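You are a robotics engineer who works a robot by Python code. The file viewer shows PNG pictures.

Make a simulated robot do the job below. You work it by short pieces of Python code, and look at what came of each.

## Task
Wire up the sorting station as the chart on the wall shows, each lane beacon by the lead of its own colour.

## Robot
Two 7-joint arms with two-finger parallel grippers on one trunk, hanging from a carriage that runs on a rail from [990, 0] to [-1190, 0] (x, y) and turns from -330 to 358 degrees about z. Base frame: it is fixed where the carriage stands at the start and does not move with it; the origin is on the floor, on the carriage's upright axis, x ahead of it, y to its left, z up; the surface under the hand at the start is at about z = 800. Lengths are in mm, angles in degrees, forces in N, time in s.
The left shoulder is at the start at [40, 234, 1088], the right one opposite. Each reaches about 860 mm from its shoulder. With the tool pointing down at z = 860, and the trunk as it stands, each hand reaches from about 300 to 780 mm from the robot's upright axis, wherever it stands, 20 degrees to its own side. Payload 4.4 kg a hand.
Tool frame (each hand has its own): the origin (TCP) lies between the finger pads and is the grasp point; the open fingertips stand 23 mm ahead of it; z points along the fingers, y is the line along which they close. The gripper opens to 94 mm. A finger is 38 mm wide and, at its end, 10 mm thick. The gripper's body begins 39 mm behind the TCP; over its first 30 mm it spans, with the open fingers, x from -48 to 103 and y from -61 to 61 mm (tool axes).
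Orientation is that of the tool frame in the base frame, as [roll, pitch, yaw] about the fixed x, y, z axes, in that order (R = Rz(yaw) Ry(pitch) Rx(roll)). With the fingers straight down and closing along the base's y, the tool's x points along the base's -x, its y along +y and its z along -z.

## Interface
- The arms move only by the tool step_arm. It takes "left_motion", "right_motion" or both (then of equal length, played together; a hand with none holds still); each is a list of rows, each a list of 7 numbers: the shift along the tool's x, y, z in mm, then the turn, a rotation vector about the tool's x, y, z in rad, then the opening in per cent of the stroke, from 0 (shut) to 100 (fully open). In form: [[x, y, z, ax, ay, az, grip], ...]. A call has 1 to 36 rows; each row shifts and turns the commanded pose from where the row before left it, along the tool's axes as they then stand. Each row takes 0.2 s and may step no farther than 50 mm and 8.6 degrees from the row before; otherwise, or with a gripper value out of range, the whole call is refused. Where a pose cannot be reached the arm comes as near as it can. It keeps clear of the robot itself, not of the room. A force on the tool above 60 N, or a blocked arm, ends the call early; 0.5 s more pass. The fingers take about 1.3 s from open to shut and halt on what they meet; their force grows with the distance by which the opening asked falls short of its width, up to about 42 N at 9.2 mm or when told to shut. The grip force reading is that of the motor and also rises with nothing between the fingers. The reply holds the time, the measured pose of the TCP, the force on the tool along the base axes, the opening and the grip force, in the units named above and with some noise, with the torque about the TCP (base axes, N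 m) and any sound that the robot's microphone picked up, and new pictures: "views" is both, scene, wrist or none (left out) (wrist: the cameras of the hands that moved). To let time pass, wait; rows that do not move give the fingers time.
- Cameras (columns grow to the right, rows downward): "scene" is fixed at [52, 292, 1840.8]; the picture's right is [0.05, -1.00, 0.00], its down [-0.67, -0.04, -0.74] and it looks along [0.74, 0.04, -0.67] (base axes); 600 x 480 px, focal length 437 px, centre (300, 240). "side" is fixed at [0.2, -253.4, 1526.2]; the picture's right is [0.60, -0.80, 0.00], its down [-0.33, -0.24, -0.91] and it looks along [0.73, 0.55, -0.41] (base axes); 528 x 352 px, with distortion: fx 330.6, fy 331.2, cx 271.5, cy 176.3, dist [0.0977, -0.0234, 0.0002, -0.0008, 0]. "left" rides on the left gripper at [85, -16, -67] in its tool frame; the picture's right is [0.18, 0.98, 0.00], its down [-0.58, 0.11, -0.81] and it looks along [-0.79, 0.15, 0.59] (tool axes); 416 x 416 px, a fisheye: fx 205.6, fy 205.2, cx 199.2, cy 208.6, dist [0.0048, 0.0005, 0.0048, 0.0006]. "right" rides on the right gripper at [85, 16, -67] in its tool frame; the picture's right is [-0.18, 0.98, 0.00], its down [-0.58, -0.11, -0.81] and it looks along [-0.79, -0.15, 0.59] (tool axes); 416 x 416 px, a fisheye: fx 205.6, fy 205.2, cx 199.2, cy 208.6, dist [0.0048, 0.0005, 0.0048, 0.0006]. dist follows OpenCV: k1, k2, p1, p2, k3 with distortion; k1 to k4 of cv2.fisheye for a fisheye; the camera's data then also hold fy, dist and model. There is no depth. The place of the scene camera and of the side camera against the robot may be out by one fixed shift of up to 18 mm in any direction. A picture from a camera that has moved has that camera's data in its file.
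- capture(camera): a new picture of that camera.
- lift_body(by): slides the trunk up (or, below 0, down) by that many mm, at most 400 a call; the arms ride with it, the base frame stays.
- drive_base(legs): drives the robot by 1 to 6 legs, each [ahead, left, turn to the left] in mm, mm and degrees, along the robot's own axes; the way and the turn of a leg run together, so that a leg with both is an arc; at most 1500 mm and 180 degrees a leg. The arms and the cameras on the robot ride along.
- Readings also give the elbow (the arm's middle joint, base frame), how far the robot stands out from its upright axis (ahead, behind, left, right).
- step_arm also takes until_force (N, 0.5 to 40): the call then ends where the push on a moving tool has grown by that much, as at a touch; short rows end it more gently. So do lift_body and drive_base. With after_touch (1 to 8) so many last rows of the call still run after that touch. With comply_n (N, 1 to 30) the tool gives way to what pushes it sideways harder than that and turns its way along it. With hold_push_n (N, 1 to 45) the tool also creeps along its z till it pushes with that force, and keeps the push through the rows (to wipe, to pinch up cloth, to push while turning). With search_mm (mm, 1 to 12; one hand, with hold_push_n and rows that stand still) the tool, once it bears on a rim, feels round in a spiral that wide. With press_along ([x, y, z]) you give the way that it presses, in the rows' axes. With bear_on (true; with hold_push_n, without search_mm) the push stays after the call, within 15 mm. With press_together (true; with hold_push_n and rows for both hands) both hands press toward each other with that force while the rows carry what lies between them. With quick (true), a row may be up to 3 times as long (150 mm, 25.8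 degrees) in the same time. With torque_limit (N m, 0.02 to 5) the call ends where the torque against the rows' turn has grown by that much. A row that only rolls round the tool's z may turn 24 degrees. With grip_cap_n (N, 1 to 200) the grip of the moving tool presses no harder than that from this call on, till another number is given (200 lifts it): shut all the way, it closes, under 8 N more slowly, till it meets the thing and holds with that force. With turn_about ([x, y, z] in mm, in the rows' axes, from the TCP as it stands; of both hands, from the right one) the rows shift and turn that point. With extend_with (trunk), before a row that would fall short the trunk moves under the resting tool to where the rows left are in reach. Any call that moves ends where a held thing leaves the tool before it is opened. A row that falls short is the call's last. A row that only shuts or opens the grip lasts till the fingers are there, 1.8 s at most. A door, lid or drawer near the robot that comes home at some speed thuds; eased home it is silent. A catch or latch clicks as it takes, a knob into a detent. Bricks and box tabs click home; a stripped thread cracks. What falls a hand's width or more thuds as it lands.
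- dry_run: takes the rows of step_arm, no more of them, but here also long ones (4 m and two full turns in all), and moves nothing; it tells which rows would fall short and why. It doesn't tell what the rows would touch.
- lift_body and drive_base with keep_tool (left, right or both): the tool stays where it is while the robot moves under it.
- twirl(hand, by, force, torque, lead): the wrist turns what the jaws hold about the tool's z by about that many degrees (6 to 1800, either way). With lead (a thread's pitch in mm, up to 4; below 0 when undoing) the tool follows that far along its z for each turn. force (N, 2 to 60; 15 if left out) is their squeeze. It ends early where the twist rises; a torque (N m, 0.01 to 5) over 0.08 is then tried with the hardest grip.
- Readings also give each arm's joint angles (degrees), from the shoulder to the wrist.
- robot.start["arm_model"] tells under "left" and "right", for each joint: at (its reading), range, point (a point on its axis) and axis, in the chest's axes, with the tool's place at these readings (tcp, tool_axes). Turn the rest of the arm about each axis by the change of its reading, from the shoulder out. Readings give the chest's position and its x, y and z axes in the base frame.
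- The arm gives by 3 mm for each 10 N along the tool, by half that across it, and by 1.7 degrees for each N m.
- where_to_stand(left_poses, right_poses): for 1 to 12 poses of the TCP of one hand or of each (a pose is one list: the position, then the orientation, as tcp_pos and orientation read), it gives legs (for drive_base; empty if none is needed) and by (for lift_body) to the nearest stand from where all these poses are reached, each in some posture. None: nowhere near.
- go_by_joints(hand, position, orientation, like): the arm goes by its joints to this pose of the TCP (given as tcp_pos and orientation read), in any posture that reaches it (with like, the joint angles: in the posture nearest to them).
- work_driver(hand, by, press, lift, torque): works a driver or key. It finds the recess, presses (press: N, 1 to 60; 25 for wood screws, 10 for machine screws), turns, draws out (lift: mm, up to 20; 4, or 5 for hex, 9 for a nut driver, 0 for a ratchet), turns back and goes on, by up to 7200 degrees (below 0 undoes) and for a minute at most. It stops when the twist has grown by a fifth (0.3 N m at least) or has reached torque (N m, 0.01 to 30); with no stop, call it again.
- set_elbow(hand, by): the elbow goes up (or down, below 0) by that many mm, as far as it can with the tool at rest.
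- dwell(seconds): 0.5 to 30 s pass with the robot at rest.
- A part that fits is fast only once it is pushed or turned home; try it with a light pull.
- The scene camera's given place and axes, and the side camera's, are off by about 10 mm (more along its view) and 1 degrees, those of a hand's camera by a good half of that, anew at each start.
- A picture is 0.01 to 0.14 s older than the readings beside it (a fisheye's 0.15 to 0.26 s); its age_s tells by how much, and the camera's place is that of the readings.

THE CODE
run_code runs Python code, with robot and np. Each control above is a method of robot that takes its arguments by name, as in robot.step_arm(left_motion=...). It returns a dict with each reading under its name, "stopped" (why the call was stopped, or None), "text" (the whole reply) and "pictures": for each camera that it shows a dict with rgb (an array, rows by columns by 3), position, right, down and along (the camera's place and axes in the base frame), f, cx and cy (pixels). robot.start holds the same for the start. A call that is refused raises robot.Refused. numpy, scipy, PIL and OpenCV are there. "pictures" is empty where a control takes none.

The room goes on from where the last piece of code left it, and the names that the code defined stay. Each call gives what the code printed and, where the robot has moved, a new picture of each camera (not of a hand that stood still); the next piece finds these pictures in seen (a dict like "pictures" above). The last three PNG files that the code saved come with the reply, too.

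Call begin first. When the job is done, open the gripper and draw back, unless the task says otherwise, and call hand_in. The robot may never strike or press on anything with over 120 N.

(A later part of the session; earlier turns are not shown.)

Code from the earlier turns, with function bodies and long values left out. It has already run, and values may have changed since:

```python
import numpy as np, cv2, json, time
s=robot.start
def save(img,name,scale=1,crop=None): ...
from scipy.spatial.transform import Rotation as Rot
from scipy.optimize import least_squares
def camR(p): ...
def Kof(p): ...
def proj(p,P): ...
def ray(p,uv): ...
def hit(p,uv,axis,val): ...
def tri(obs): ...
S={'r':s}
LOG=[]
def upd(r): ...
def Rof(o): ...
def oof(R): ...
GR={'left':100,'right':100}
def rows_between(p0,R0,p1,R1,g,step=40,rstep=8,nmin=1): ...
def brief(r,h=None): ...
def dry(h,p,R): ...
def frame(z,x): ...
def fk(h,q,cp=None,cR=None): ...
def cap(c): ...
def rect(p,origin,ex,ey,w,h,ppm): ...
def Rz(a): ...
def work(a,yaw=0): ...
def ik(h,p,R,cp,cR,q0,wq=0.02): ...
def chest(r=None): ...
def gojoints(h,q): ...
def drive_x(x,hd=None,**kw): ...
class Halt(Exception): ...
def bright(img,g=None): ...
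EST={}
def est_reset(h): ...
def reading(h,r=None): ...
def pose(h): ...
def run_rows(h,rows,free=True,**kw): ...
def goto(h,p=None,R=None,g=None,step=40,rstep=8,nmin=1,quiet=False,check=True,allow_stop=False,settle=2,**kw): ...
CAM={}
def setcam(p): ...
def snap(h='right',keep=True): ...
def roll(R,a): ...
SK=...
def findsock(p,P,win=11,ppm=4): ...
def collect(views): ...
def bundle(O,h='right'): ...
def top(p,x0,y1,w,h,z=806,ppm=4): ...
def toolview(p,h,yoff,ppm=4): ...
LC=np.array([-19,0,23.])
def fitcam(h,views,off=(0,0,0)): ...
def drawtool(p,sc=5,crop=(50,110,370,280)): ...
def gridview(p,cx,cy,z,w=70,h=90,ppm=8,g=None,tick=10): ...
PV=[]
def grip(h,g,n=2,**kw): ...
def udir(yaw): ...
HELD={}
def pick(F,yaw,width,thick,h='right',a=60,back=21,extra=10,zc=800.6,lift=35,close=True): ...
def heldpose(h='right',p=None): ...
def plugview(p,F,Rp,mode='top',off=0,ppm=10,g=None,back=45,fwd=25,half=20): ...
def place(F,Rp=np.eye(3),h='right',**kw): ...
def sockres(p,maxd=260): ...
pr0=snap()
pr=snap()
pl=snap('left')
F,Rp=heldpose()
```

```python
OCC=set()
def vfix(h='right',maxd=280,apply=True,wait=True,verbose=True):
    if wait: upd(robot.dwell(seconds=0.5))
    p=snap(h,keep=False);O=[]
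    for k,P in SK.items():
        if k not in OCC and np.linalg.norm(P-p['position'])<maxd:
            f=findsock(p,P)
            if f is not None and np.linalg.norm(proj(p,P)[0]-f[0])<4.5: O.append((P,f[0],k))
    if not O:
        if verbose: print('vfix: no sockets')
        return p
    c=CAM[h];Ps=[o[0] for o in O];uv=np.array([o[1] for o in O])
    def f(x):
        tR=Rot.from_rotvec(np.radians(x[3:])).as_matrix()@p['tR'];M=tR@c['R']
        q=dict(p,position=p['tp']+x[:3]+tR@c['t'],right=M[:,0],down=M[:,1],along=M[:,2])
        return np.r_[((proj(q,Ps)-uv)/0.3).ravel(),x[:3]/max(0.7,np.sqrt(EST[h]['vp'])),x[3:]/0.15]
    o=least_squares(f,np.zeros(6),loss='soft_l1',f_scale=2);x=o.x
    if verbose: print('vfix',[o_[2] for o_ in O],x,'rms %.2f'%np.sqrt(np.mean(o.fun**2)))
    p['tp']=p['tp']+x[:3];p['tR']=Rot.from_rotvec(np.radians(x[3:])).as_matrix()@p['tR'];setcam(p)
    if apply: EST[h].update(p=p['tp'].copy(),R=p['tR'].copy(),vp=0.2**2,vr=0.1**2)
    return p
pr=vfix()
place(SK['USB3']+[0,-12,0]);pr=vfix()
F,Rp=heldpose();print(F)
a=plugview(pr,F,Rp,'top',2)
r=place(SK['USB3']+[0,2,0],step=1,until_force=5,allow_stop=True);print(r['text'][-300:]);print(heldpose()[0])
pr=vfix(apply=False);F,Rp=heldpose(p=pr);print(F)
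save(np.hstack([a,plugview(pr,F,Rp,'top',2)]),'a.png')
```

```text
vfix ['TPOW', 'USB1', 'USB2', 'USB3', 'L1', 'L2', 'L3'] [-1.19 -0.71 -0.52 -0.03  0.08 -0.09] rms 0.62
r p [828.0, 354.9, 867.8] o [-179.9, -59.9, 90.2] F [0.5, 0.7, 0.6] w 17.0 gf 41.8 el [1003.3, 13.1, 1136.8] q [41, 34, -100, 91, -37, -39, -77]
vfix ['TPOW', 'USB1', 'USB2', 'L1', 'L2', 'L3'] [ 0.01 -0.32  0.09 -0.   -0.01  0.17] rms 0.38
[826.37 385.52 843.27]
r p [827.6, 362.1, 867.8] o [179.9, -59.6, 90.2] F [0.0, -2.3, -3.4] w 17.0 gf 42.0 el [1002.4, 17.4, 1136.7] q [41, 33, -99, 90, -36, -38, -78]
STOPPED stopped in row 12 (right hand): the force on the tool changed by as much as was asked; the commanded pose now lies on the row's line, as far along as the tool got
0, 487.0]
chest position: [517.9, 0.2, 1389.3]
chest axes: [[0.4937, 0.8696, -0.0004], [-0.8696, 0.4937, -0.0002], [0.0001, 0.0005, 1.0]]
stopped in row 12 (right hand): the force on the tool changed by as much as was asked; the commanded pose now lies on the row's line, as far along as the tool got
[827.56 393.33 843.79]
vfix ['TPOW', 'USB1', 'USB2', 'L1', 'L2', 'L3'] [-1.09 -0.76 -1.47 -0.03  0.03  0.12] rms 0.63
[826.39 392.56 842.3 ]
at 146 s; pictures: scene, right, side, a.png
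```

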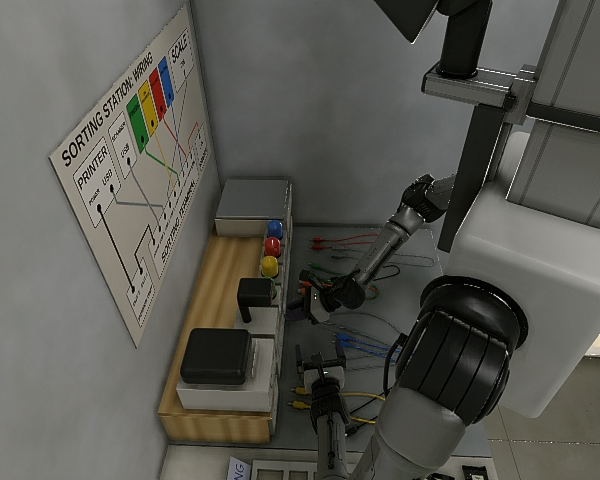

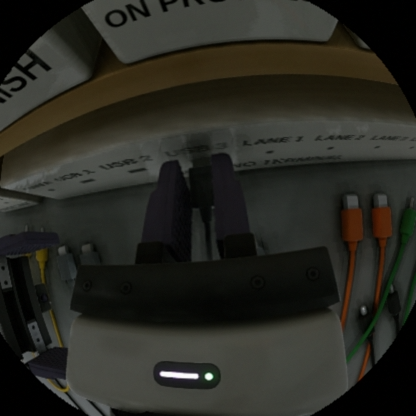

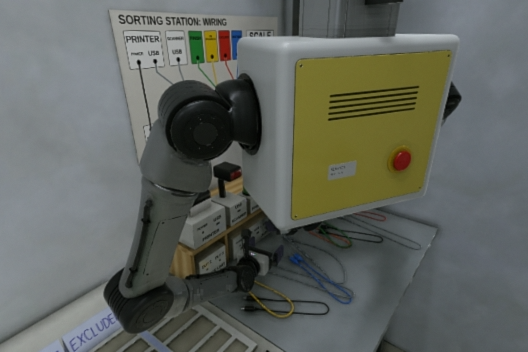

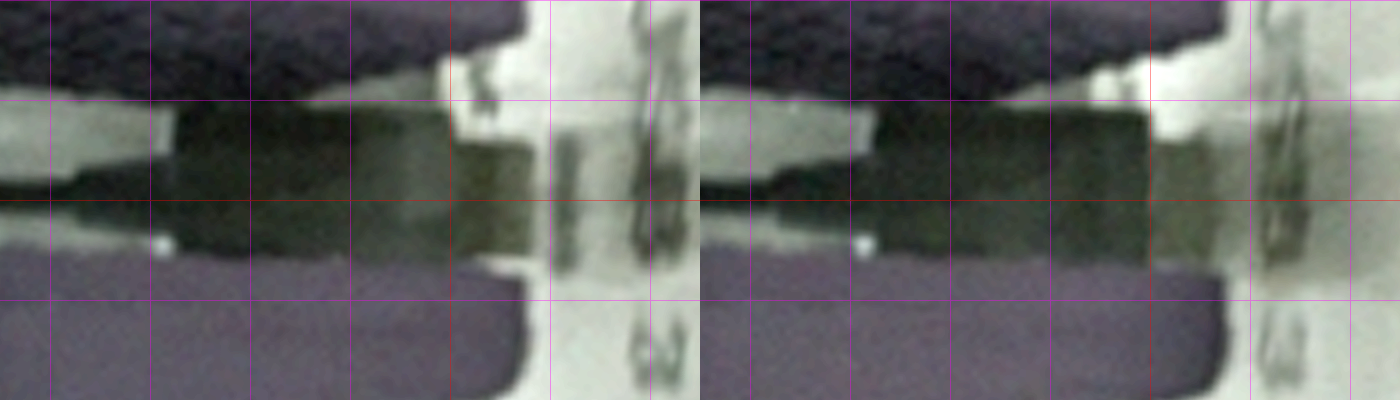

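```python
pr=vfix()
def nudge(d,h='right',n=3,**kw):
    p,R=pose(h);dl=R.T@np.array(d,float)
    e=dict(EST[h])
    r=upd(robot.step_arm(**{h+'_motion':[[*map(float,dl),0,0,0,GR[h]]]+[[0,0,0,0,0,0,GR[h]]]*n},**kw))
    EST[h]['p']=p+np.array(d,float)
    return r
def extra(r): return {k:v for k,v in r.items() if k not in s and k!='text'}
r=nudge([0,0,-0.7]);print(r['right_force'],extra(r))
for i in range(12):
    r=nudge([0,1,0]);print(i,r['right_tcp_pos'],r['right_force'],r['right_wrist_torque'],extra(r))
    if r['right_force'][1]<-18: break
pr=vfix(apply=False);F,Rp=heldpose(p=pr);print(F)
save(plugview(pr,F,Rp,'top',2),'a.png')
```

```text
vfix ['TPOW', 'USB1', 'USB2', 'L1', 'L2', 'L3'] [-1.06 -0.76 -1.44 -0.03  0.04  0.11] rms 0.62
[0.7, -2.1, -1.7] {'left_mean force': [-0.31, 0.03, 0.08], 'right_mean force': [0.48, -2.31, -0.97], "right joints allow a turn about the tool's z of": [310.0, -130.0]}
0 [827.6, 362.0, 867.7] [0.8, -4.4, -0.8] [-0.11, 0.0, -0.02] {'left_mean force': [-0.15, -0.04, 0.19], 'right_mean force': [0.49, -4.07, 0.24], "right joints allow a turn about the tool's z of": [310.0, -130.0]}
1 [827.6, 362.1, 867.7] [0.2, -5.8, 0.6] [-0.12, 0.03, -0.03] {'left_mean force': [0.06, -0.48, -0.13], 'right_mean force': [0.81, -5.89, 0.61], "right joints allow a turn about the tool's z of": [310.0, -130.0]}
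2 [827.6, 362.8, 867.4] [0.2, -5.3, -0.8] [-0.19, -0.01, -0.02] {'left_mean force': [-0.15, 0.2, 0.27], 'right_mean force': [0.27, -6.25, -1.68], "right joints allow a turn about the tool's z of": [310.0, -130.0]}
3 [827.6, 363.1, 867.3] [0.3, -7.8, 0.0] [-0.15, 0.02, -0.02] {'left_mean force': [-0.15, 0.28, -0.3], 'right_mean force': [0.4, -6.47, 0.53], "right joints allow a turn about the tool's z of": [310.0, -130.0]}
4 [827.3, 364.4, 866.1] [1.3, -8.7, 0.7] [-0.15, 0.0, -0.05] {'left_mean force': [-0.16, -0.29, -0.12], 'right_mean force': [0.59, -8.52, 1.79], "right joints allow a turn about the tool's z of": [310.0, -130.0]}
5 [827.3, 364.9, 866.1] [-0.3, -9.3, 3.4] [-0.16, -0.05, -0.01] {'left_mean force': [0.05, -0.07, 0.0], 'right_mean force': [0.35, -9.97, 2.28], "right joints allow a turn about the tool's z of": [310.0, -130.0]}
6 [826.7, 363.6, 866.6] [-1.0, -11.2, 2.1] [-0.15, -0.01, -0.02] {'left_mean force': [-0.21, -0.08, -0.3], 'right_mean force': [0.44, -10.62, 2.88], "right joints allow a turn about the tool's z of": [310.0, -130.0]}
7 [826.7, 364.1, 866.6] [0.1, -12.2, 3.9] [-0.15, -0.02, -0.03] {'left_mean force': [-0.45, 0.37, 0.26], 'right_mean force': [0.87, -11.72, 3.35], "right joints allow a turn about the tool's z of": [300.0, -130.0]}
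8 [827.4, 367.2, 866.7] [-0.5, -9.2, 1.8] [-0.16, -0.03, 0.0] {'left_mean force': [0.44, 0.05, -0.28], 'right_mean force': [0.68, -9.56, 2.43], "right joints allow a turn about the tool's z of": [300.0, -130.0], 'heard': 'snap'}
9 [827.4, 367.7, 866.6] [0.5, -9.7, 2.5] [-0.15, 0.01, -0.05] {'left_mean force': [0.11, 0.11, 0.21], 'right_mean force': [0.61, -9.92, 2.19], "right joints allow a turn about the tool's z of": [300.0, -130.0]}
10 [827.4, 367.7, 866.6] [0.7, -11.4, 2.7] [-0.14, -0.01, -0.02] {'left_mean force': [-0.25, -0.09, 0.22], 'right_mean force': [0.71, -11.31, 3.1], "right joints allow a turn about the tool's z of": [300.0, -130.0]}
11 [826.7, 368.0, 867.1] [1.2, -12.5, 4.6] [-0.15, -0.06, 0.02] {'left_mean force': [0.05, -0.11, -0.17], 'right_mean force': [0.92, -13.34, 3.39], "right joints allow a turn about the tool's z of": [300.0, -130.0]}
vfix: no sockets
[826.42 404.56 841.63]
at 158 s; pictures: scene, right, side, a.png
```

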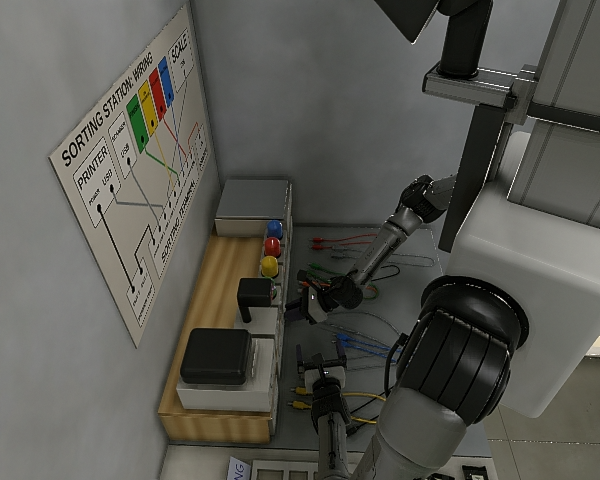

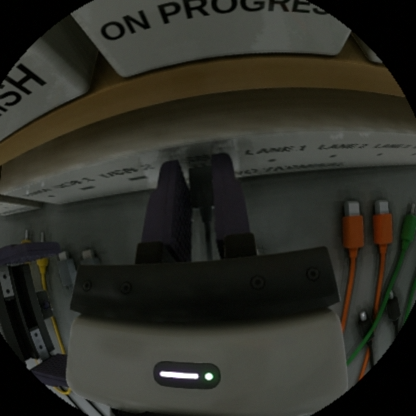

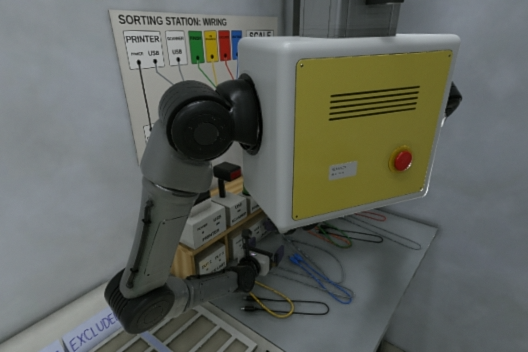

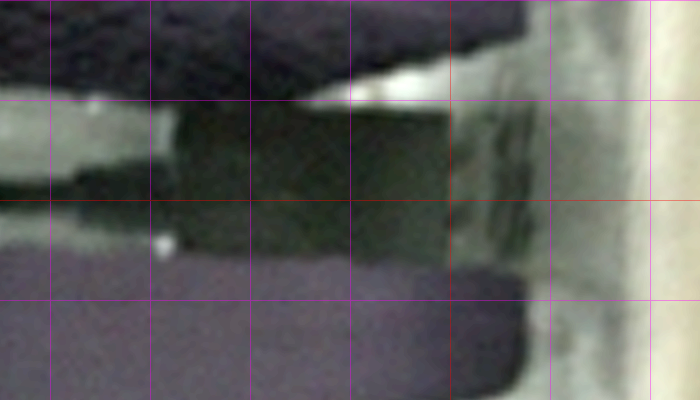

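```python
def mf(r,h='right'): return np.array(r.get(h+'_mean force',r[h+'_force']))
for d in [-3,-2,-1.5,-1,-1]:
    r=nudge([0,d,0]);print(r['right_tcp_pos'],mf(r),r.get('heard'))
    if mf(r)[1]>2.5: break
r=nudge([0,1.5,0]);print(r['right_tcp_pos'],mf(r),r.get('heard'))
r=grip('right',29,3);brief(r,'right');print(r.get('heard'))
est_reset('right');OCC.add('USB3')
p,R=pose('right')
goto('right',p+[0,-8,25],step=8);goto('right',p+[0,-50,40]);grip('right',100)
pr=vfix();pl=snap('left')
save(np.hstack([plugview(pr,SK['USB3'],np.eye(3),'top',3),plugview(pl,SK['USB3'],np.eye(3),'side',0)]),'a.png')
```

```text
[826.7, 368.0, 867.1] [ 0.25 -7.32 -1.26] None
[826.7, 367.9, 866.9] [ 0.32 -4.1  -0.26] None
[826.7, 367.8, 866.9] [ 0.57 -2.12 -1.19] None
[826.7, 367.8, 866.8] [ 0.18 -0.45 -0.63] None
[826.7, 367.7, 866.8] [ 0.04  1.42 -0.83] None
[826.7, 367.8, 866.8] [0.2  0.38 0.15] None
r p [826.7, 367.8, 866.8] o [-179.9, -60.0, 90.3] F [0.4, 0.0, 0.4] w 27.8 gf 0.0 el [999.7, 24.2, 1134.8] q [41, 32, -99, 89, -37, -38, -77]
None
r p [826.4, 360.3, 891.4] o [-179.9, -60.0, 90.3] F [-0.1, 0.3, 0.3] w 27.8 gf 0.2 el [1012.2, 13.3, 1147.4] q [43, 35, -100, 95, -33, -40, -80]
r p [825.9, 317.1, 907.3] o [-180.0, -60.0, 90.3] F [-0.6, 0.4, -0.5] w 27.8 gf 0.1 el [1031.1, -17.5, 1152.4] q [41, 40, -100, 104, -35, -44, -82]
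vfix ['TPOW', 'USB1', 'USB2', 'L1', 'L2', 'L3', 'L4'] [-0.4  -1.14 -0.28 -0.06  0.1  -0.05] rms 0.55
at 170 s; pictures: scene, right, side, a.png
```

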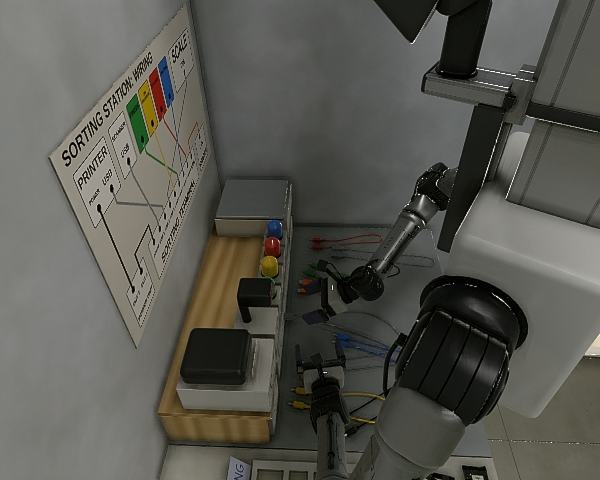

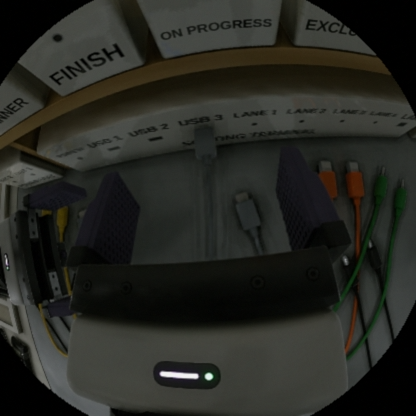

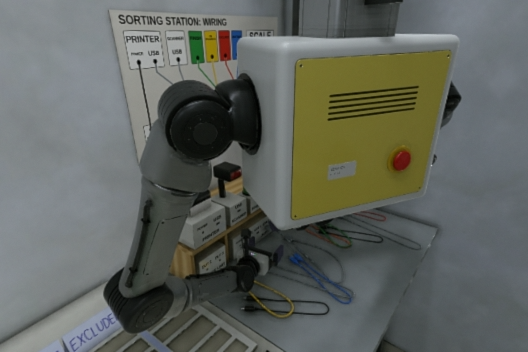

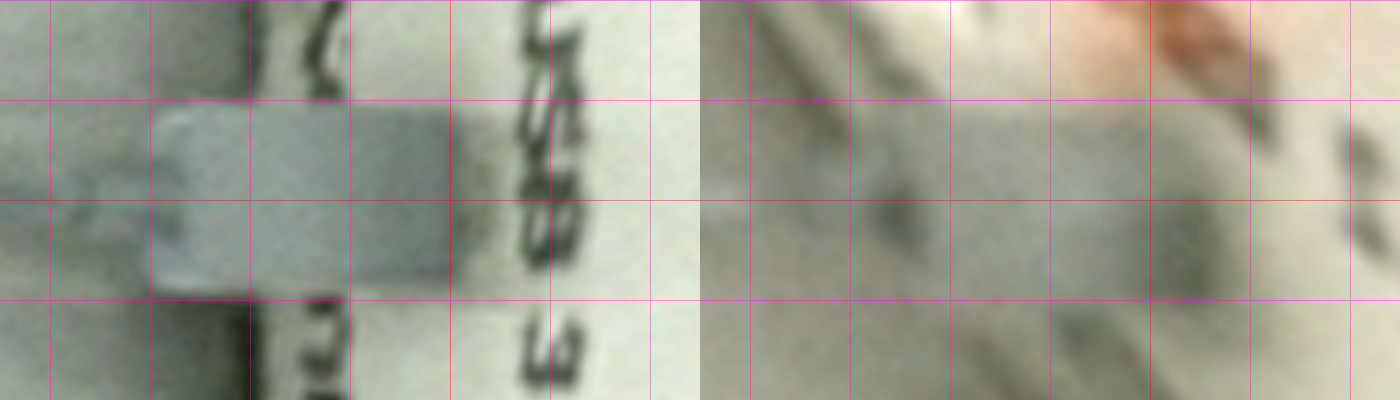

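```python
goto('left',[500,280,950],work(80,-80),quiet=True)
goto('left',[280,270,1020],work(70,-80))
def overview(xs=(640,860,1080),y=90,z=1020,a=50,ppm=1.8):
    acc=None;ps=[]
    p0,R0=pose('right')
    if p0[1]>300: goto('right',[p0[0],280,max(p0[2],940)],quiet=True)
    for x in xs:
        goto('right',[x,y,z],work(a),g=100,quiet=True);upd(robot.dwell(seconds=0.5));ps.append(snap(keep=False))
    return ps
ps=overview()
def mosaic(ps,x0=470,x1=1250,y0=30,y1=400,ppm=2,z=804):
    w=x1-x0;h=y1-y0;u,v=np.meshgrid(np.arange(int(w*ppm))/ppm,np.arange(int(h*ppm))/ppm)
    P=np.stack([x0+u.ravel(),y1-v.ravel(),np.full(u.size,z)],1);best=np.full(u.shape,-1e9);out=np.zeros(u.shape+(3,),np.uint8)
    for p in ps:
        uv=proj(p,P).astype(np.float32);U=uv[:,0].reshape(u.shape);W=uv[:,1].reshape(u.shape)
        ok=(cv2.remap(MASK,U,W,cv2.INTER_NEAREST)>0)
        im=cv2.remap(p['rgb'],U,W,cv2.INTER_CUBIC);med=np.median(im[ok].mean(1)) if ok.any() else 100
        im=np.clip(im*(135/med),0,255).astype(np.uint8)
        sc_=np.where(ok,-np.linalg.norm(P-p['position'],axis=1).reshape(u.shape),-1e9);m=sc_>best;out[m]=im[m];best[m]=sc_[m]
    for x in range((x0//50+1)*50,x1,50): cv2.putText(out,str(x),(int((x-x0)*ppm)-12,out.shape[0]-10),0,0.42,(255,255,0),1);cv2.line(out,(int((x-x0)*ppm),out.shape[0]-8),(int((x-x0)*ppm),out.shape[0]),(255,255,0))
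    for y in range((y0//50+1)*50,y1,50): cv2.putText(out,str(y),(10,int((y1-y)*ppm)+4),0,0.42,(255,255,0),1);cv2.line(out,(0,int((y1-y)*ppm)),(8,int((y1-y)*ppm)),(255,255,0))
    return out
MASK=np.zeros((416,416),np.uint8);cv2.circle(MASK,(199,208),222,1,-1)
cv2.fillPoly(MASK,[np.array([(62,416),(62,250),(84,198),(102,170),(120,168),(144,205),(138,259),(284,246),(272,192),(277,143),(300,142),(325,178),(356,228),(356,262),(344,300),(352,416)])],0)
save(mosaic(ps,y0=-20),'a.png')
```

```text
l p [279.4, 268.6, 1020.7] o [-179.9, -70.0, 9.9] F [-0.4, -1.0, 0.3] w 94.0 gf 0.1 el [9.6, 340.9, 1368.1] q [-43, 91, -51, 124, 56, 50, 148]
Traceback (most recent call last):
  File "code33", line 11, in <module>
    ps=overview()
  File "code33", line 9, in overview
    goto('right',[x,y,z],work(a),g=100,quiet=True);upd(robot.dwell(seconds=0.5));ps.append(snap(keep=False))
    ~~~~^^^^^^^^^^^^^^^^^^^^^^^^^^^^^^^^^^^^^^^^^^
  File "code18", line 31, in goto
    if 'every row' not in t: raise Halt(t)
                             ^^^^^^^^^^^^^
Halt: right hand would fall short: row 1, 2, 3, 4 (row 1: joint 4 at its end (1 is at the shoulder); short by 12.0 mm and 0.0 degrees; another posture of the arm reaches the last pose; with extend_with the robot looks for a place from which the rows are in reach)
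at 177 s; pictures: scene, right, left, side
```

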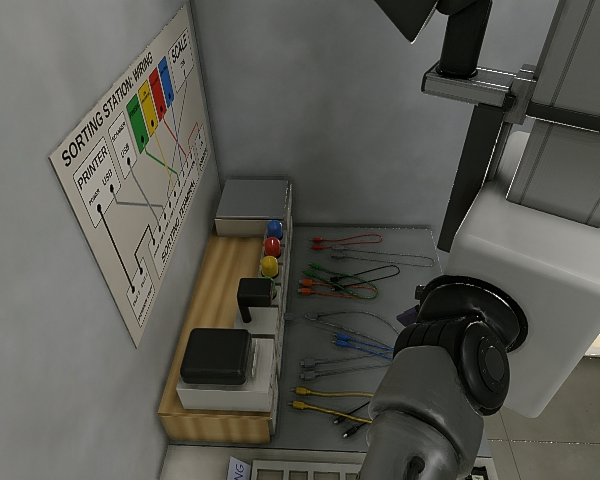

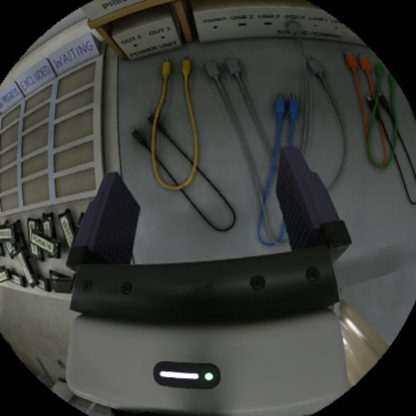

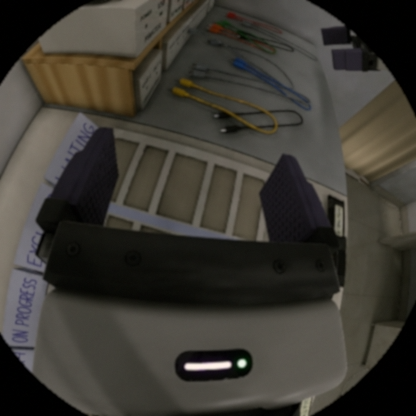

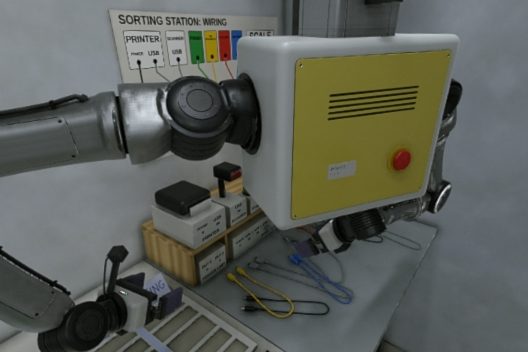

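```python
def mosaic(ps,x0=470,x1=1250,y0=30,y1=400,ppm=2,z=804):
    w=x1-x0;h=y1-y0;u,v=np.meshgrid(np.arange(int(w*ppm))/ppm,np.arange(int(h*ppm))/ppm)
    P=np.stack([x0+u.ravel(),y1-v.ravel(),np.full(u.size,z)],1);best=np.full(u.shape,-1e9);out=np.zeros(u.shape+(3,),np.uint8)
    for p in ps:
        uv=proj(p,P).astype(np.float32);U=uv[:,0].reshape(u.shape);W=uv[:,1].reshape(u.shape)
        ok=(cv2.remap(MASK,U,W,cv2.INTER_NEAREST)>0)
        im=cv2.remap(p['rgb'],U,W,cv2.INTER_CUBIC);med=np.median(im[ok].mean(1)) if ok.any() else 100
        im=np.clip(im*(135/med),0,255).astype(np.uint8)
        sc_=np.where(ok,-np.linalg.norm(P-p['position'],axis=1).reshape(u.shape),-1e9);m=sc_>best;out[m]=im[m];best[m]=sc_[m]
    for x in range((x0//50+1)*50,x1,50): cv2.putText(out,str(x),(int((x-x0)*ppm)-12,out.shape[0]-10),0,0.42,(255,255,0),1);cv2.line(out,(int((x-x0)*ppm),out.shape[0]-8),(int((x-x0)*ppm),out.shape[0]),(255,255,0))
    for y in range((y0//50+1)*50,y1,50): cv2.putText(out,str(y),(10,int((y1-y)*ppm)+4),0,0.42,(255,255,0),1);cv2.line(out,(0,int((y1-y)*ppm)),(8,int((y1-y)*ppm)),(255,255,0))
    return out
MASK=np.zeros((416,416),np.uint8);cv2.circle(MASK,(199,208),222,1,-1)
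cv2.fillPoly(MASK,[np.array([(62,416),(62,250),(84,198),(102,170),(120,168),(144,205),(138,259),(284,246),(272,192),(277,143),(300,142),(325,178),(356,228),(356,262),(344,300),(352,416)])],0)
def overview(pts,z=950,a=55):
    ps=[];p0,R0=pose('right')
    if p0[2]<z-20: goto('right',[p0[0],min(p0[1],290),z],quiet=True)
    for x,y in pts:
        goto('right',[x,y,z],work(a),g=100,quiet=True);upd(robot.dwell(seconds=0.5));ps.append(snap(keep=False))
    return ps
goto('right',[620,120,950],work(55),quiet=True)
ps=overview([(620,20),(830,20),(1060,20),(1080,190),(850,190),(620,190)]);brief(S['r'],'right')
save(mosaic(ps,y0=-60),'a.png')
```

```text
r p [619.8, 188.4, 949.9] o [-179.8, -55.1, 89.7] F [-0.4, -0.6, 0.6] w 93.7 gf 0.0 el [942.4, 23.5, 1089.1] q [34, 24, -117, 123, -35, -85, -90]
at 193 s; pictures: scene, right, side, a.png
```

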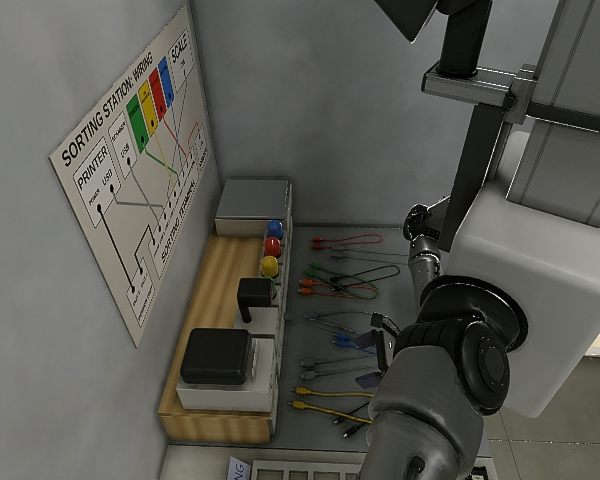

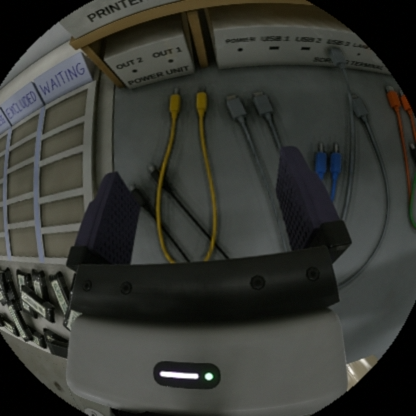

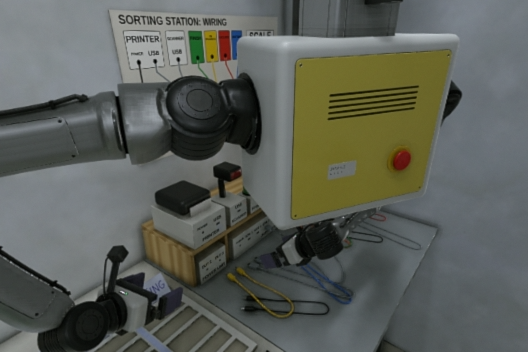

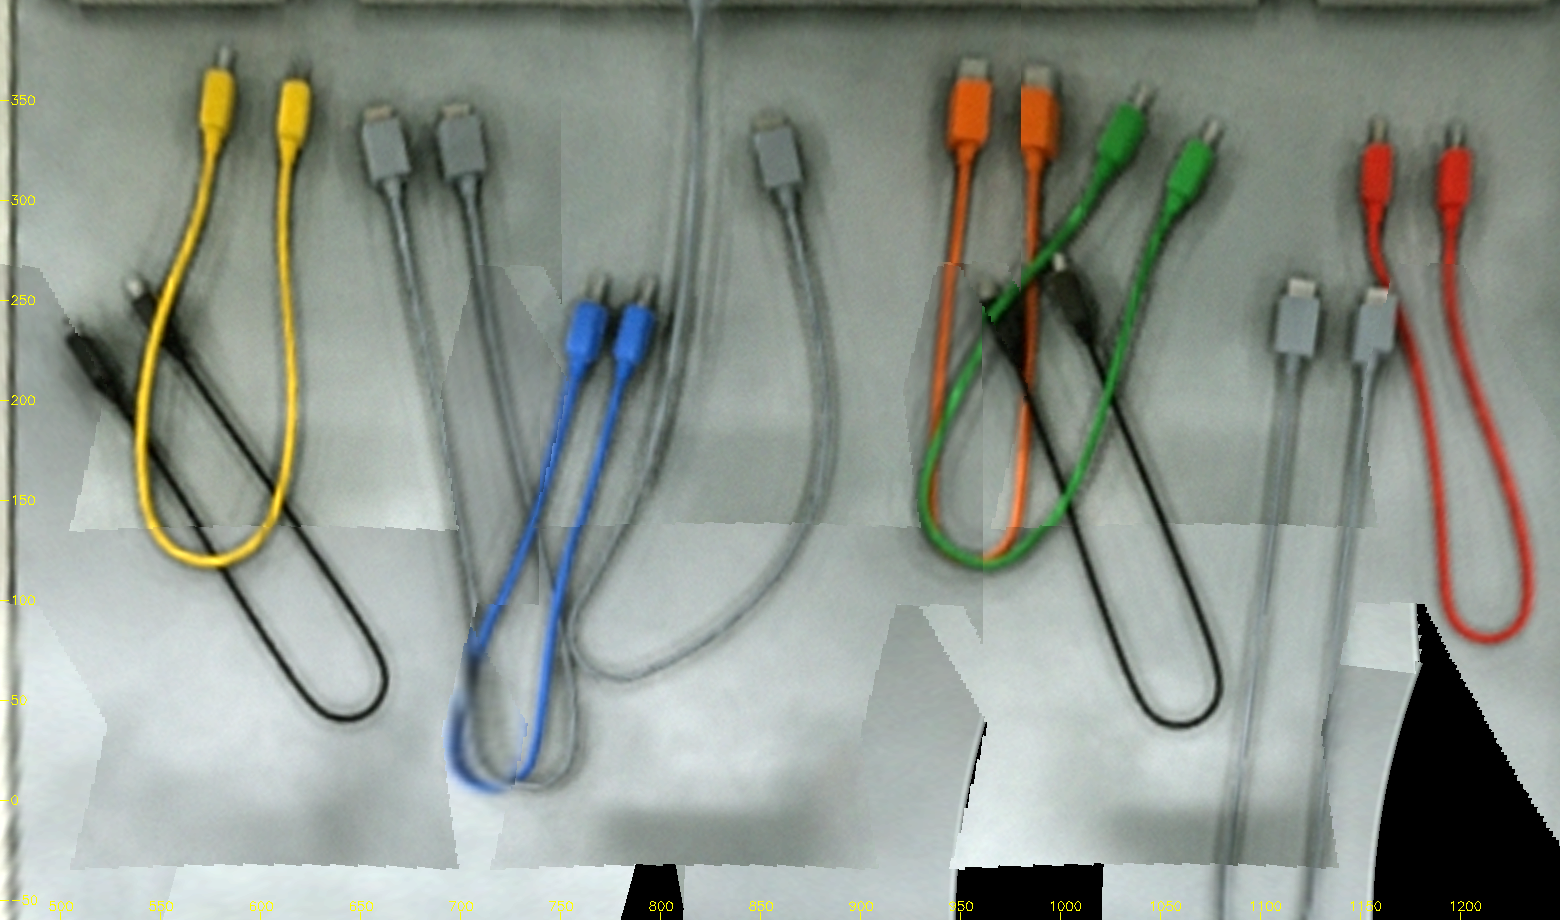

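```python
def look(x,y,yaw=0,z=809,hz=858,g=None,w=70,h=80,ppm=7,via=None):
    R=work(60,yaw);P=np.array([x,y,0.])-udir(yaw)*28;P[2]=hz
    p0,R0=pose('right')
    if np.linalg.norm((p0-P)[:2])>40:
        zt=max(via or 910,p0[2])
        if p0[2]<zt-5: goto('right',[p0[0],p0[1],zt],quiet=True)
        goto('right',[P[0],P[1],zt],R,g=100,quiet=True)
    goto('right',P,R,g=100,quiet=True);grip('right',100,1)
    p=vfix(verbose=False);S['look']=p
    c=np.array([x,y,0])-udir(yaw)*12
    return gridview(p,c[0],c[1],z,w,h,ppm,g)
save(look(856,335,12),'a.png')
```

```text
at 197 s; pictures: scene, right, side, a.png
```

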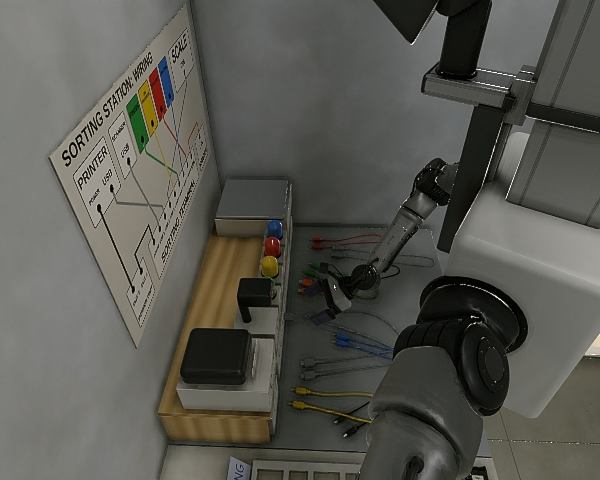

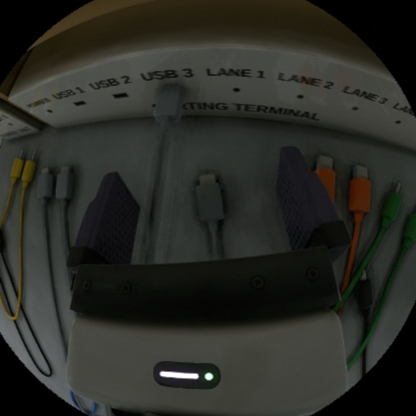

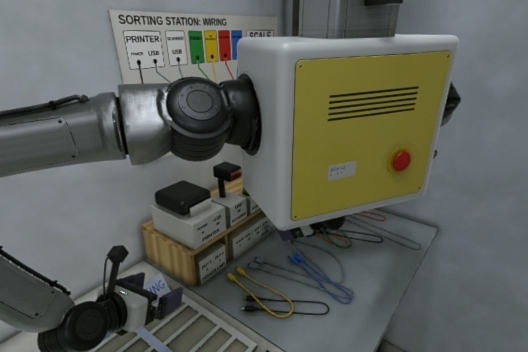

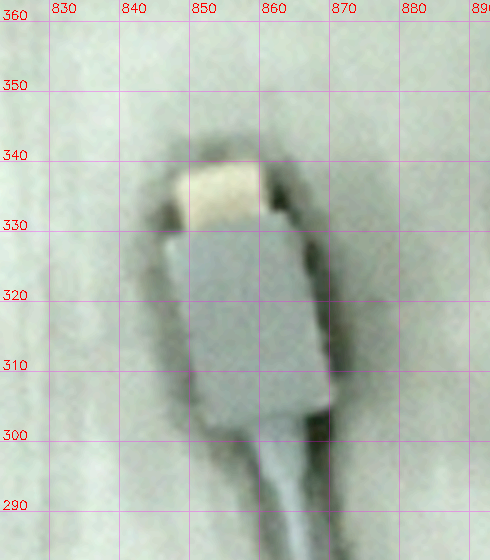

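```python
def putdown(x,y,yaw,width,h='right',zlift=None,hz=870):
    F,Rp=heldpose();zF=HELD[h].get('z0',805.0)
    place([x,y,F[2] if zlift is None else zlift],Rz(yaw),step=25,quiet=True)
    place([x,y,zF+6],Rz(yaw),step=10,quiet=True)
    r=place([x,y,zF+0.3],Rz(yaw),step=2,until_force=4,allow_stop=True,quiet=True)
    print('put at',heldpose()[0],r[h+'_force'])
    grip(h,(width+12)/0.94,3)
    p,R=pose(h);goto(h,[p[0],p[1],hz],step=12,quiet=True)
pick((855.4,331),12,18,9)
putdown(905,70,-15,18)
save(look(905,70,-15,w=160,h=160,ppm=3),'a.png')
```

```text
r p [863.4, 300.9, 829.0] o [180.0, -60.0, 102.2] F [-0.9, -0.3, 0.3] w 2.7 gf 41.8 el [1023.7, -15.1, 1150.4] q [41, 39, -106, 85, -66, -27, -53]
r p [863.7, 298.9, 863.6] o [179.9, -59.9, 102.0] F [0.0, -1.4, -0.2] w 2.7 gf 41.8 el [1041.3, -20.9, 1170.3] q [44, 43, -107, 93, -57, -28, -61]
put at [905.8   70.16 805.2 ] [0.2, -0.2, 1.3]
at 213 s; pictures: scene, right, side, a.png
```

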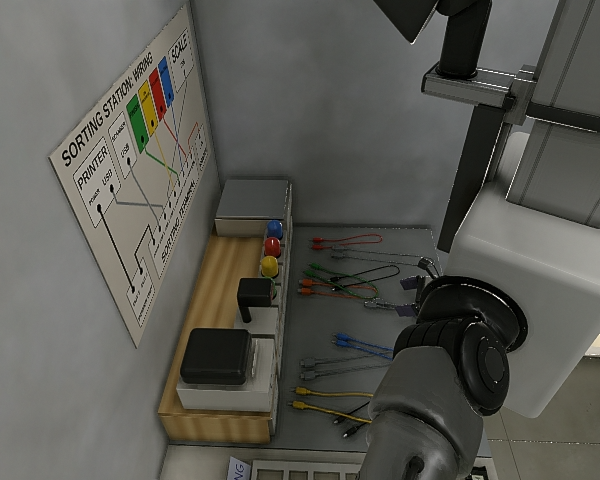

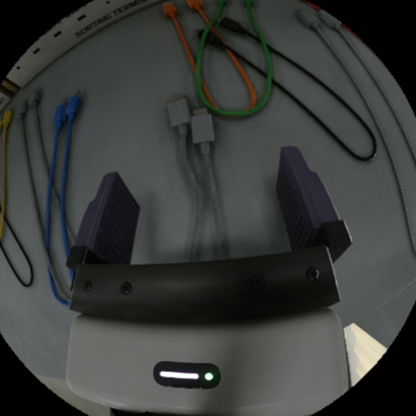

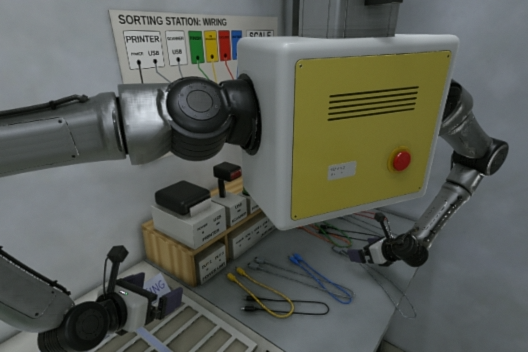

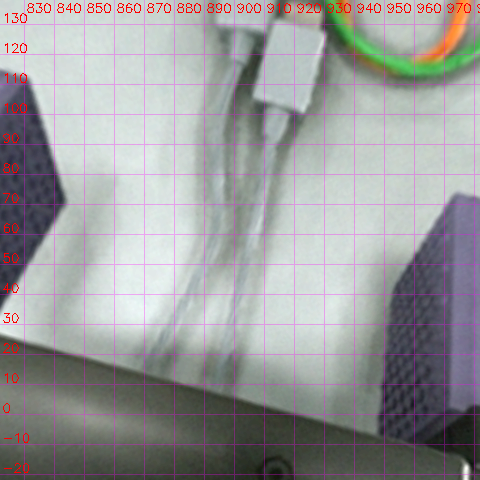

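```python
print([(round(l['t'],1),l.get('heard'),l['right_force'],l['right_width']) for l in LOG[-16:]])
a=look(912,150,-10,w=100,h=120,ppm=6)
goto('right',[900,-60,900],work(60),quiet=True);p=snap(keep=False)
save(a,'a.png');save(bright(p['rgb']),'b.png',1.5)
```

```text
[(195.7, None, [-0.3, -0.3, 0.0], 93.7), (196.0, None, [0.3, -0.3, 0.4], 93.7), (196.5, None, [0.7, -0.2, 0.6], 93.7), (197.7, None, [-0.7, 0.1, -0.4], 28.7), (198.2, None, [-1.2, -0.3, -1.0], 28.7), (200.2, None, [-0.1, -0.5, -0.4], 28.7), (201.6, None, [-0.9, -0.3, 0.3], 2.7), (203.1, None, [0.0, -1.4, -0.2], 2.7), (206.1, 'pop', [0.8, -0.3, 0.1], 2.7), (207.6, None, [0.9, 0.0, -0.6], 2.7), (208.7, None, [0.2, -0.2, 1.3], 2.7), (209.8, None, [0.0, 0.4, -0.4], 30.0), (211.1, None, [-0.7, 0.7, 0.1], 30.0), (212.4, None, [-0.5, 0.4, -0.1], 94.1), (212.6, None, [-0.3, 0.2, 0.0], 94.1), (213.1, None, [0.1, -0.2, -0.5], 94.1)]
at 219 s; pictures: scene, right, side, a.png, b.png
```

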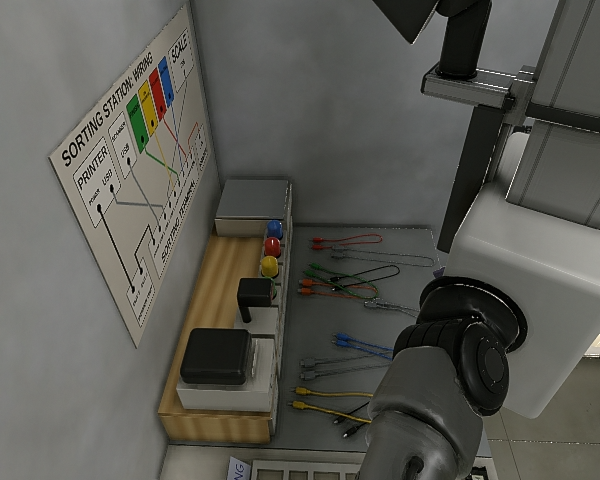

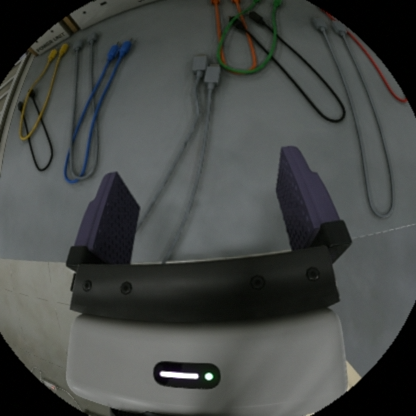

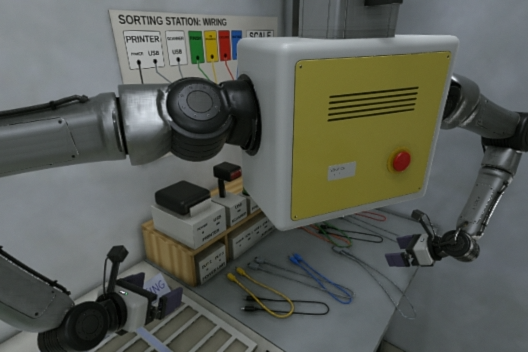

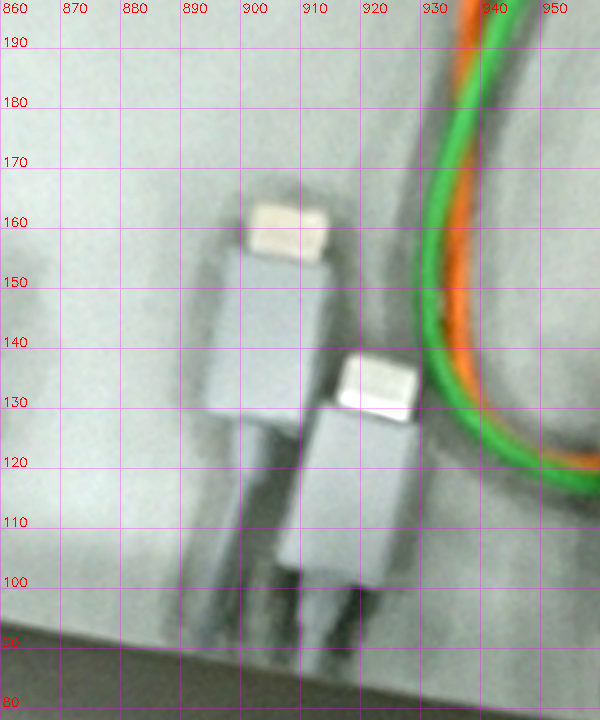

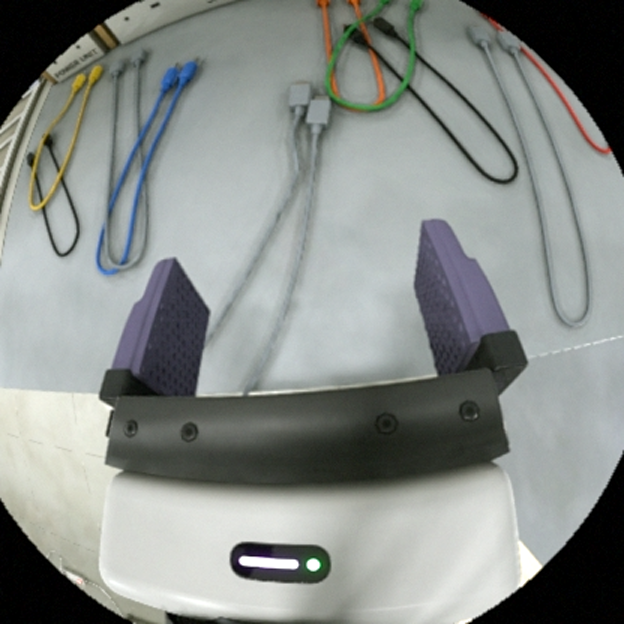

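```python
def upd(r):
    S['r']=r; LOG.append({k:v for k,v in r.items() if k not in('pictures','text')})
    if r.get('heard'): print('  heard:',r['heard'],'t',r['t'])
    return r
def pick(F,yaw,width,thick,h='right',a=60,back=21,extra=10,zc=800.6,lift=35,close=True,zpre=None,tol=2.5):
    R=work(a,yaw);u=udir(yaw)
    C=np.array([F[0],F[1],0])-back*u;C[2]=zc;P=C-R@LC
    g=(width+extra)/0.94
    p0,_=pose(h)
    if zpre is not None and p0[2]<zpre: goto(h,[p0[0],p0[1],zpre],quiet=True)
    grip(h,g,2)
    goto(h,[P[0],P[1],max(pose(h)[0][2],P[2]+20)],R,quiet=True,settle=0)
    goto(h,P+[0,0,12],R,quiet=True,step=10,check=False)
    r=goto(h,P,R,step=3,until_force=4,allow_stop=True,quiet=True,check=False)
    if r['stopped']:
        dz=pose(h)[0][2]-P[2];print('touch, above aim by',dz)
        if dz>2.5: raise Halt('early touch')
        goto(h,pose(h)[0]+[0,0,0.8],quiet=True)
    upd(robot.dwell(seconds=0.5));S['pre']=snap(h,keep=False)
    p,R=pose(h)
    Fw=np.array([F[0],F[1],zc-0.1+thick/2]);Ft=R.T@(Fw-p);Ft[1]=0
    HELD[h]=dict(F=Ft,R=work(a).T.copy(),z0=800.5+thick/2,w=width)
    if not close: return
    return shut(h,lift,tol)
def shut(h='right',lift=35,tol=2.5):
    r=grip(h,0,3);print('grip width',r[h+'_width'],r[h+'_force'])
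    if abs(r[h+'_width']-(HELD[h]['w']-1))>tol: raise Halt('bad width')
    if lift:
        r=goto(h,pose(h)[0]+[0,0,lift],step=10,check=False,quiet=True)
        if abs(r[h+'_width']-(HELD[h]['w']-1))>tol: raise Halt('bad width after lift')
    return r
goto('right',[903,125,870],work(45,-7),quiet=True)
pick((906.2,155),-7,18,9,a=45,back=5,extra=8,lift=15)
putdown(850,265,0,18)
save(look(850,265,0),'a.png')
```

```text
grip width 16.9 [0.5, 0.3, -0.1]
put at [849.99 264.64 804.95] [0.0, -0.5, 0.1]
at 236 s; pictures: scene, right, side, a.png
```

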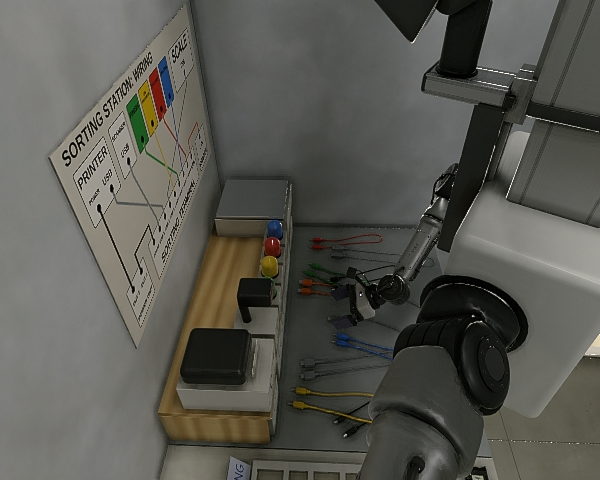

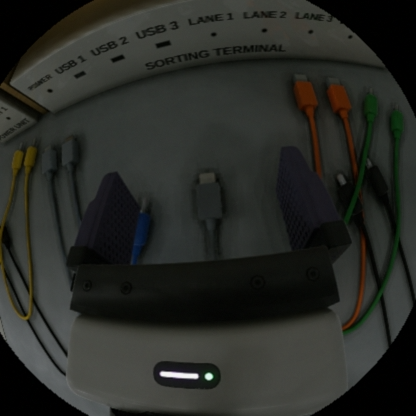

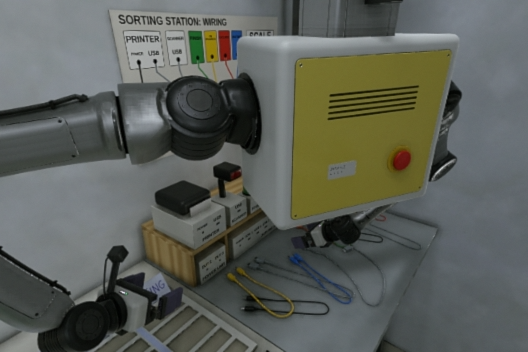

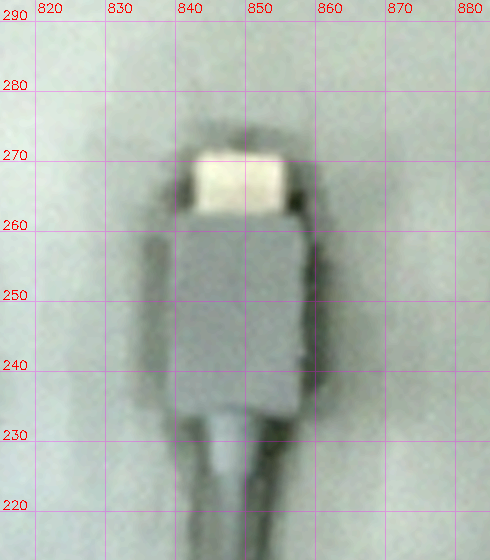

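```python
OCC.discard('USB3')
YF=397.9
def approach(k,tip,dz=-0.4,dx=0,h='right',far=60):
    T=SK[k].copy();T[1]=YF;T+=[dx,0,dz];S['T']=T;S['tip']=tip;S['k']=k
    place(T+[0,-far,0],step=25,quiet=True);vfix(verbose=False)
    place(T+[0,-tip-8,0],step=12,quiet=True,check=False);vfix()
    place(T+[0,-tip-3,0],quiet=True);p=vfix()
    F,Rp=heldpose()
    if np.linalg.norm((F-T)[[0,2]])>0.3: place(T+[0,-tip-3,0],quiet=True);p=vfix(verbose=False);F,Rp=heldpose()
    print('pre',F-T,'w',S['r'][h+'_width'])
    return plugview(p,F,Rp,'top',0)
def enter(f=4):
    T,tip,k=S['T'],S['tip'],S['k']
    F,Rp=heldpose()
    r=place([F[0],YF+1,F[2]],step=0.7,until_force=f,allow_stop=True,quiet=True,check=False)
    p=vfix(verbose=False);F,Rp=heldpose();d=F[1]+tip-YF
    print('entered %.1f'%d,F-T,mf(S['r']))
    return d
def push(fmax=24,h='right',n=30):
    snapd=any(l.get('heard') for l in LOG[-2:]);f=mf(S['r']);tot=0;after=0
    for i in range(n):
        d=np.array([np.clip(0.1*f[0],-.3,.3) if abs(f[0])>1 else 0,1.5,np.clip(0.1*f[2],-.3,.3) if abs(f[2])>1 else 0])
        r=nudge(d);f=mf(r);tot+=1.5
        print('  %.1f'%tot,f.round(1),r[h+'_tcp_pos'][1],end=';')
        if r.get('heard'): snapd=True
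        if snapd:
            after+=1
            if after>2: break
        if f[1]<-fmax: break
    print();return snapd
def relax(pull=2.0):
    f=mf(S['r'])
    for i in range(14):
        if f[1]>pull: break
        r=nudge([np.clip(0.1*f[0],-.3,.3),-np.clip(0.45*(pull+0.6-f[1]),0.5,5),np.clip(0.1*f[2],-.3,.3)]);f=mf(r)
    print('pull',f,S['r']['right_tcp_pos'],'steps',i)
    held=f[1]>pull
    r=nudge([0,0.5*f[1],0]);est_reset('right');p=vfix(verbose=False);F,Rp=heldpose();print('held',held,'F-T',F-S['T'],mf(r))
    return held
def release(extra=9,up=28):
    grip('right',(HELD['right']['w']+extra)/0.94,3);OCC.add(S['k'])
    p,R=pose('right');goto('right',p+[0,-8,up],step=8,quiet=True,check=False);goto('right',p+[0,-45,up+22],quiet=True)
    grip('right',60);p=vfix(verbose=False)
    return plugview(p,SK[S['k']],np.eye(3),'top',4)
pick((849.2,262.6),-1.5,18,9)
a=approach('USB3',9)
d=enter()
if d>1.5 and push() and relax(): a=np.hstack([a,release()])
save(a,'a.png')
```

```text
grip width 16.8 [0.8, -0.3, -0.1]
vfix ['TPOW', 'USB1', 'USB2', 'USB3', 'L1', 'L2', 'L3'] [ 0.19 -0.5  -0.38 -0.02 -0.01  0.  ] rms 0.31
vfix ['TPOW', 'USB1', 'USB2', 'L1', 'L2', 'L3'] [-0.44 -0.41  0.16 -0.    0.01 -0.01] rms 0.25
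pre [ -0.35 -11.48   0.2 ] w 16.8
r p [826.5, 359.9, 866.2] o [-179.9, -59.8, 89.8] F [-0.4, 0.8, -0.7] w 16.8 gf 42.0 el [1002.2, 19.0, 1136.5] q [42, 33, -101, 90, -37, -39, -76]
STOPPED stopped in row 10 (right hand): the force on the tool changed by as much as was asked; the commanded pose now lies on the row's line, as far along as the tool got
entered 1.7 [ 0.09 -7.34 -1.25] [ 0.31  0.44 -1.62]
  1.5 [ 0.4 -1.3 -2.4] 359.8;  3.0 [ 0.6 -3.8 -0.3] 361.4;  4.5 [ 0.3 -4.8  0.4] 361.9;  6.0 [ 0.2 -6.3  1.1] 362.3;  7.5 [ 1.  -7.2 -0.1] 362.7;  9.0 [ 0.8 -9.9  2.3] 363.5;  10.5 [  0.9 -10.7   1.7] 363.9;  12.0 [  1.1 -12.5   2.1] 364.8;  heard: snap t 261.0
  13.5 [ 0.1 -9.   0. ] 368.4;  15.0 [  0.9 -11.9   2. ] 368.4;  16.5 [ -0.3 -13.8   2.3] 368.4;
pull [-0.21  3.82 -5.83] [827.3, 368.2, 866.2] steps 4
held True F-T [ 0.1   0.6  -1.56] [ 0.43  0.79 -3.92]
at 273 s; pictures: scene, right, side, a.png
```

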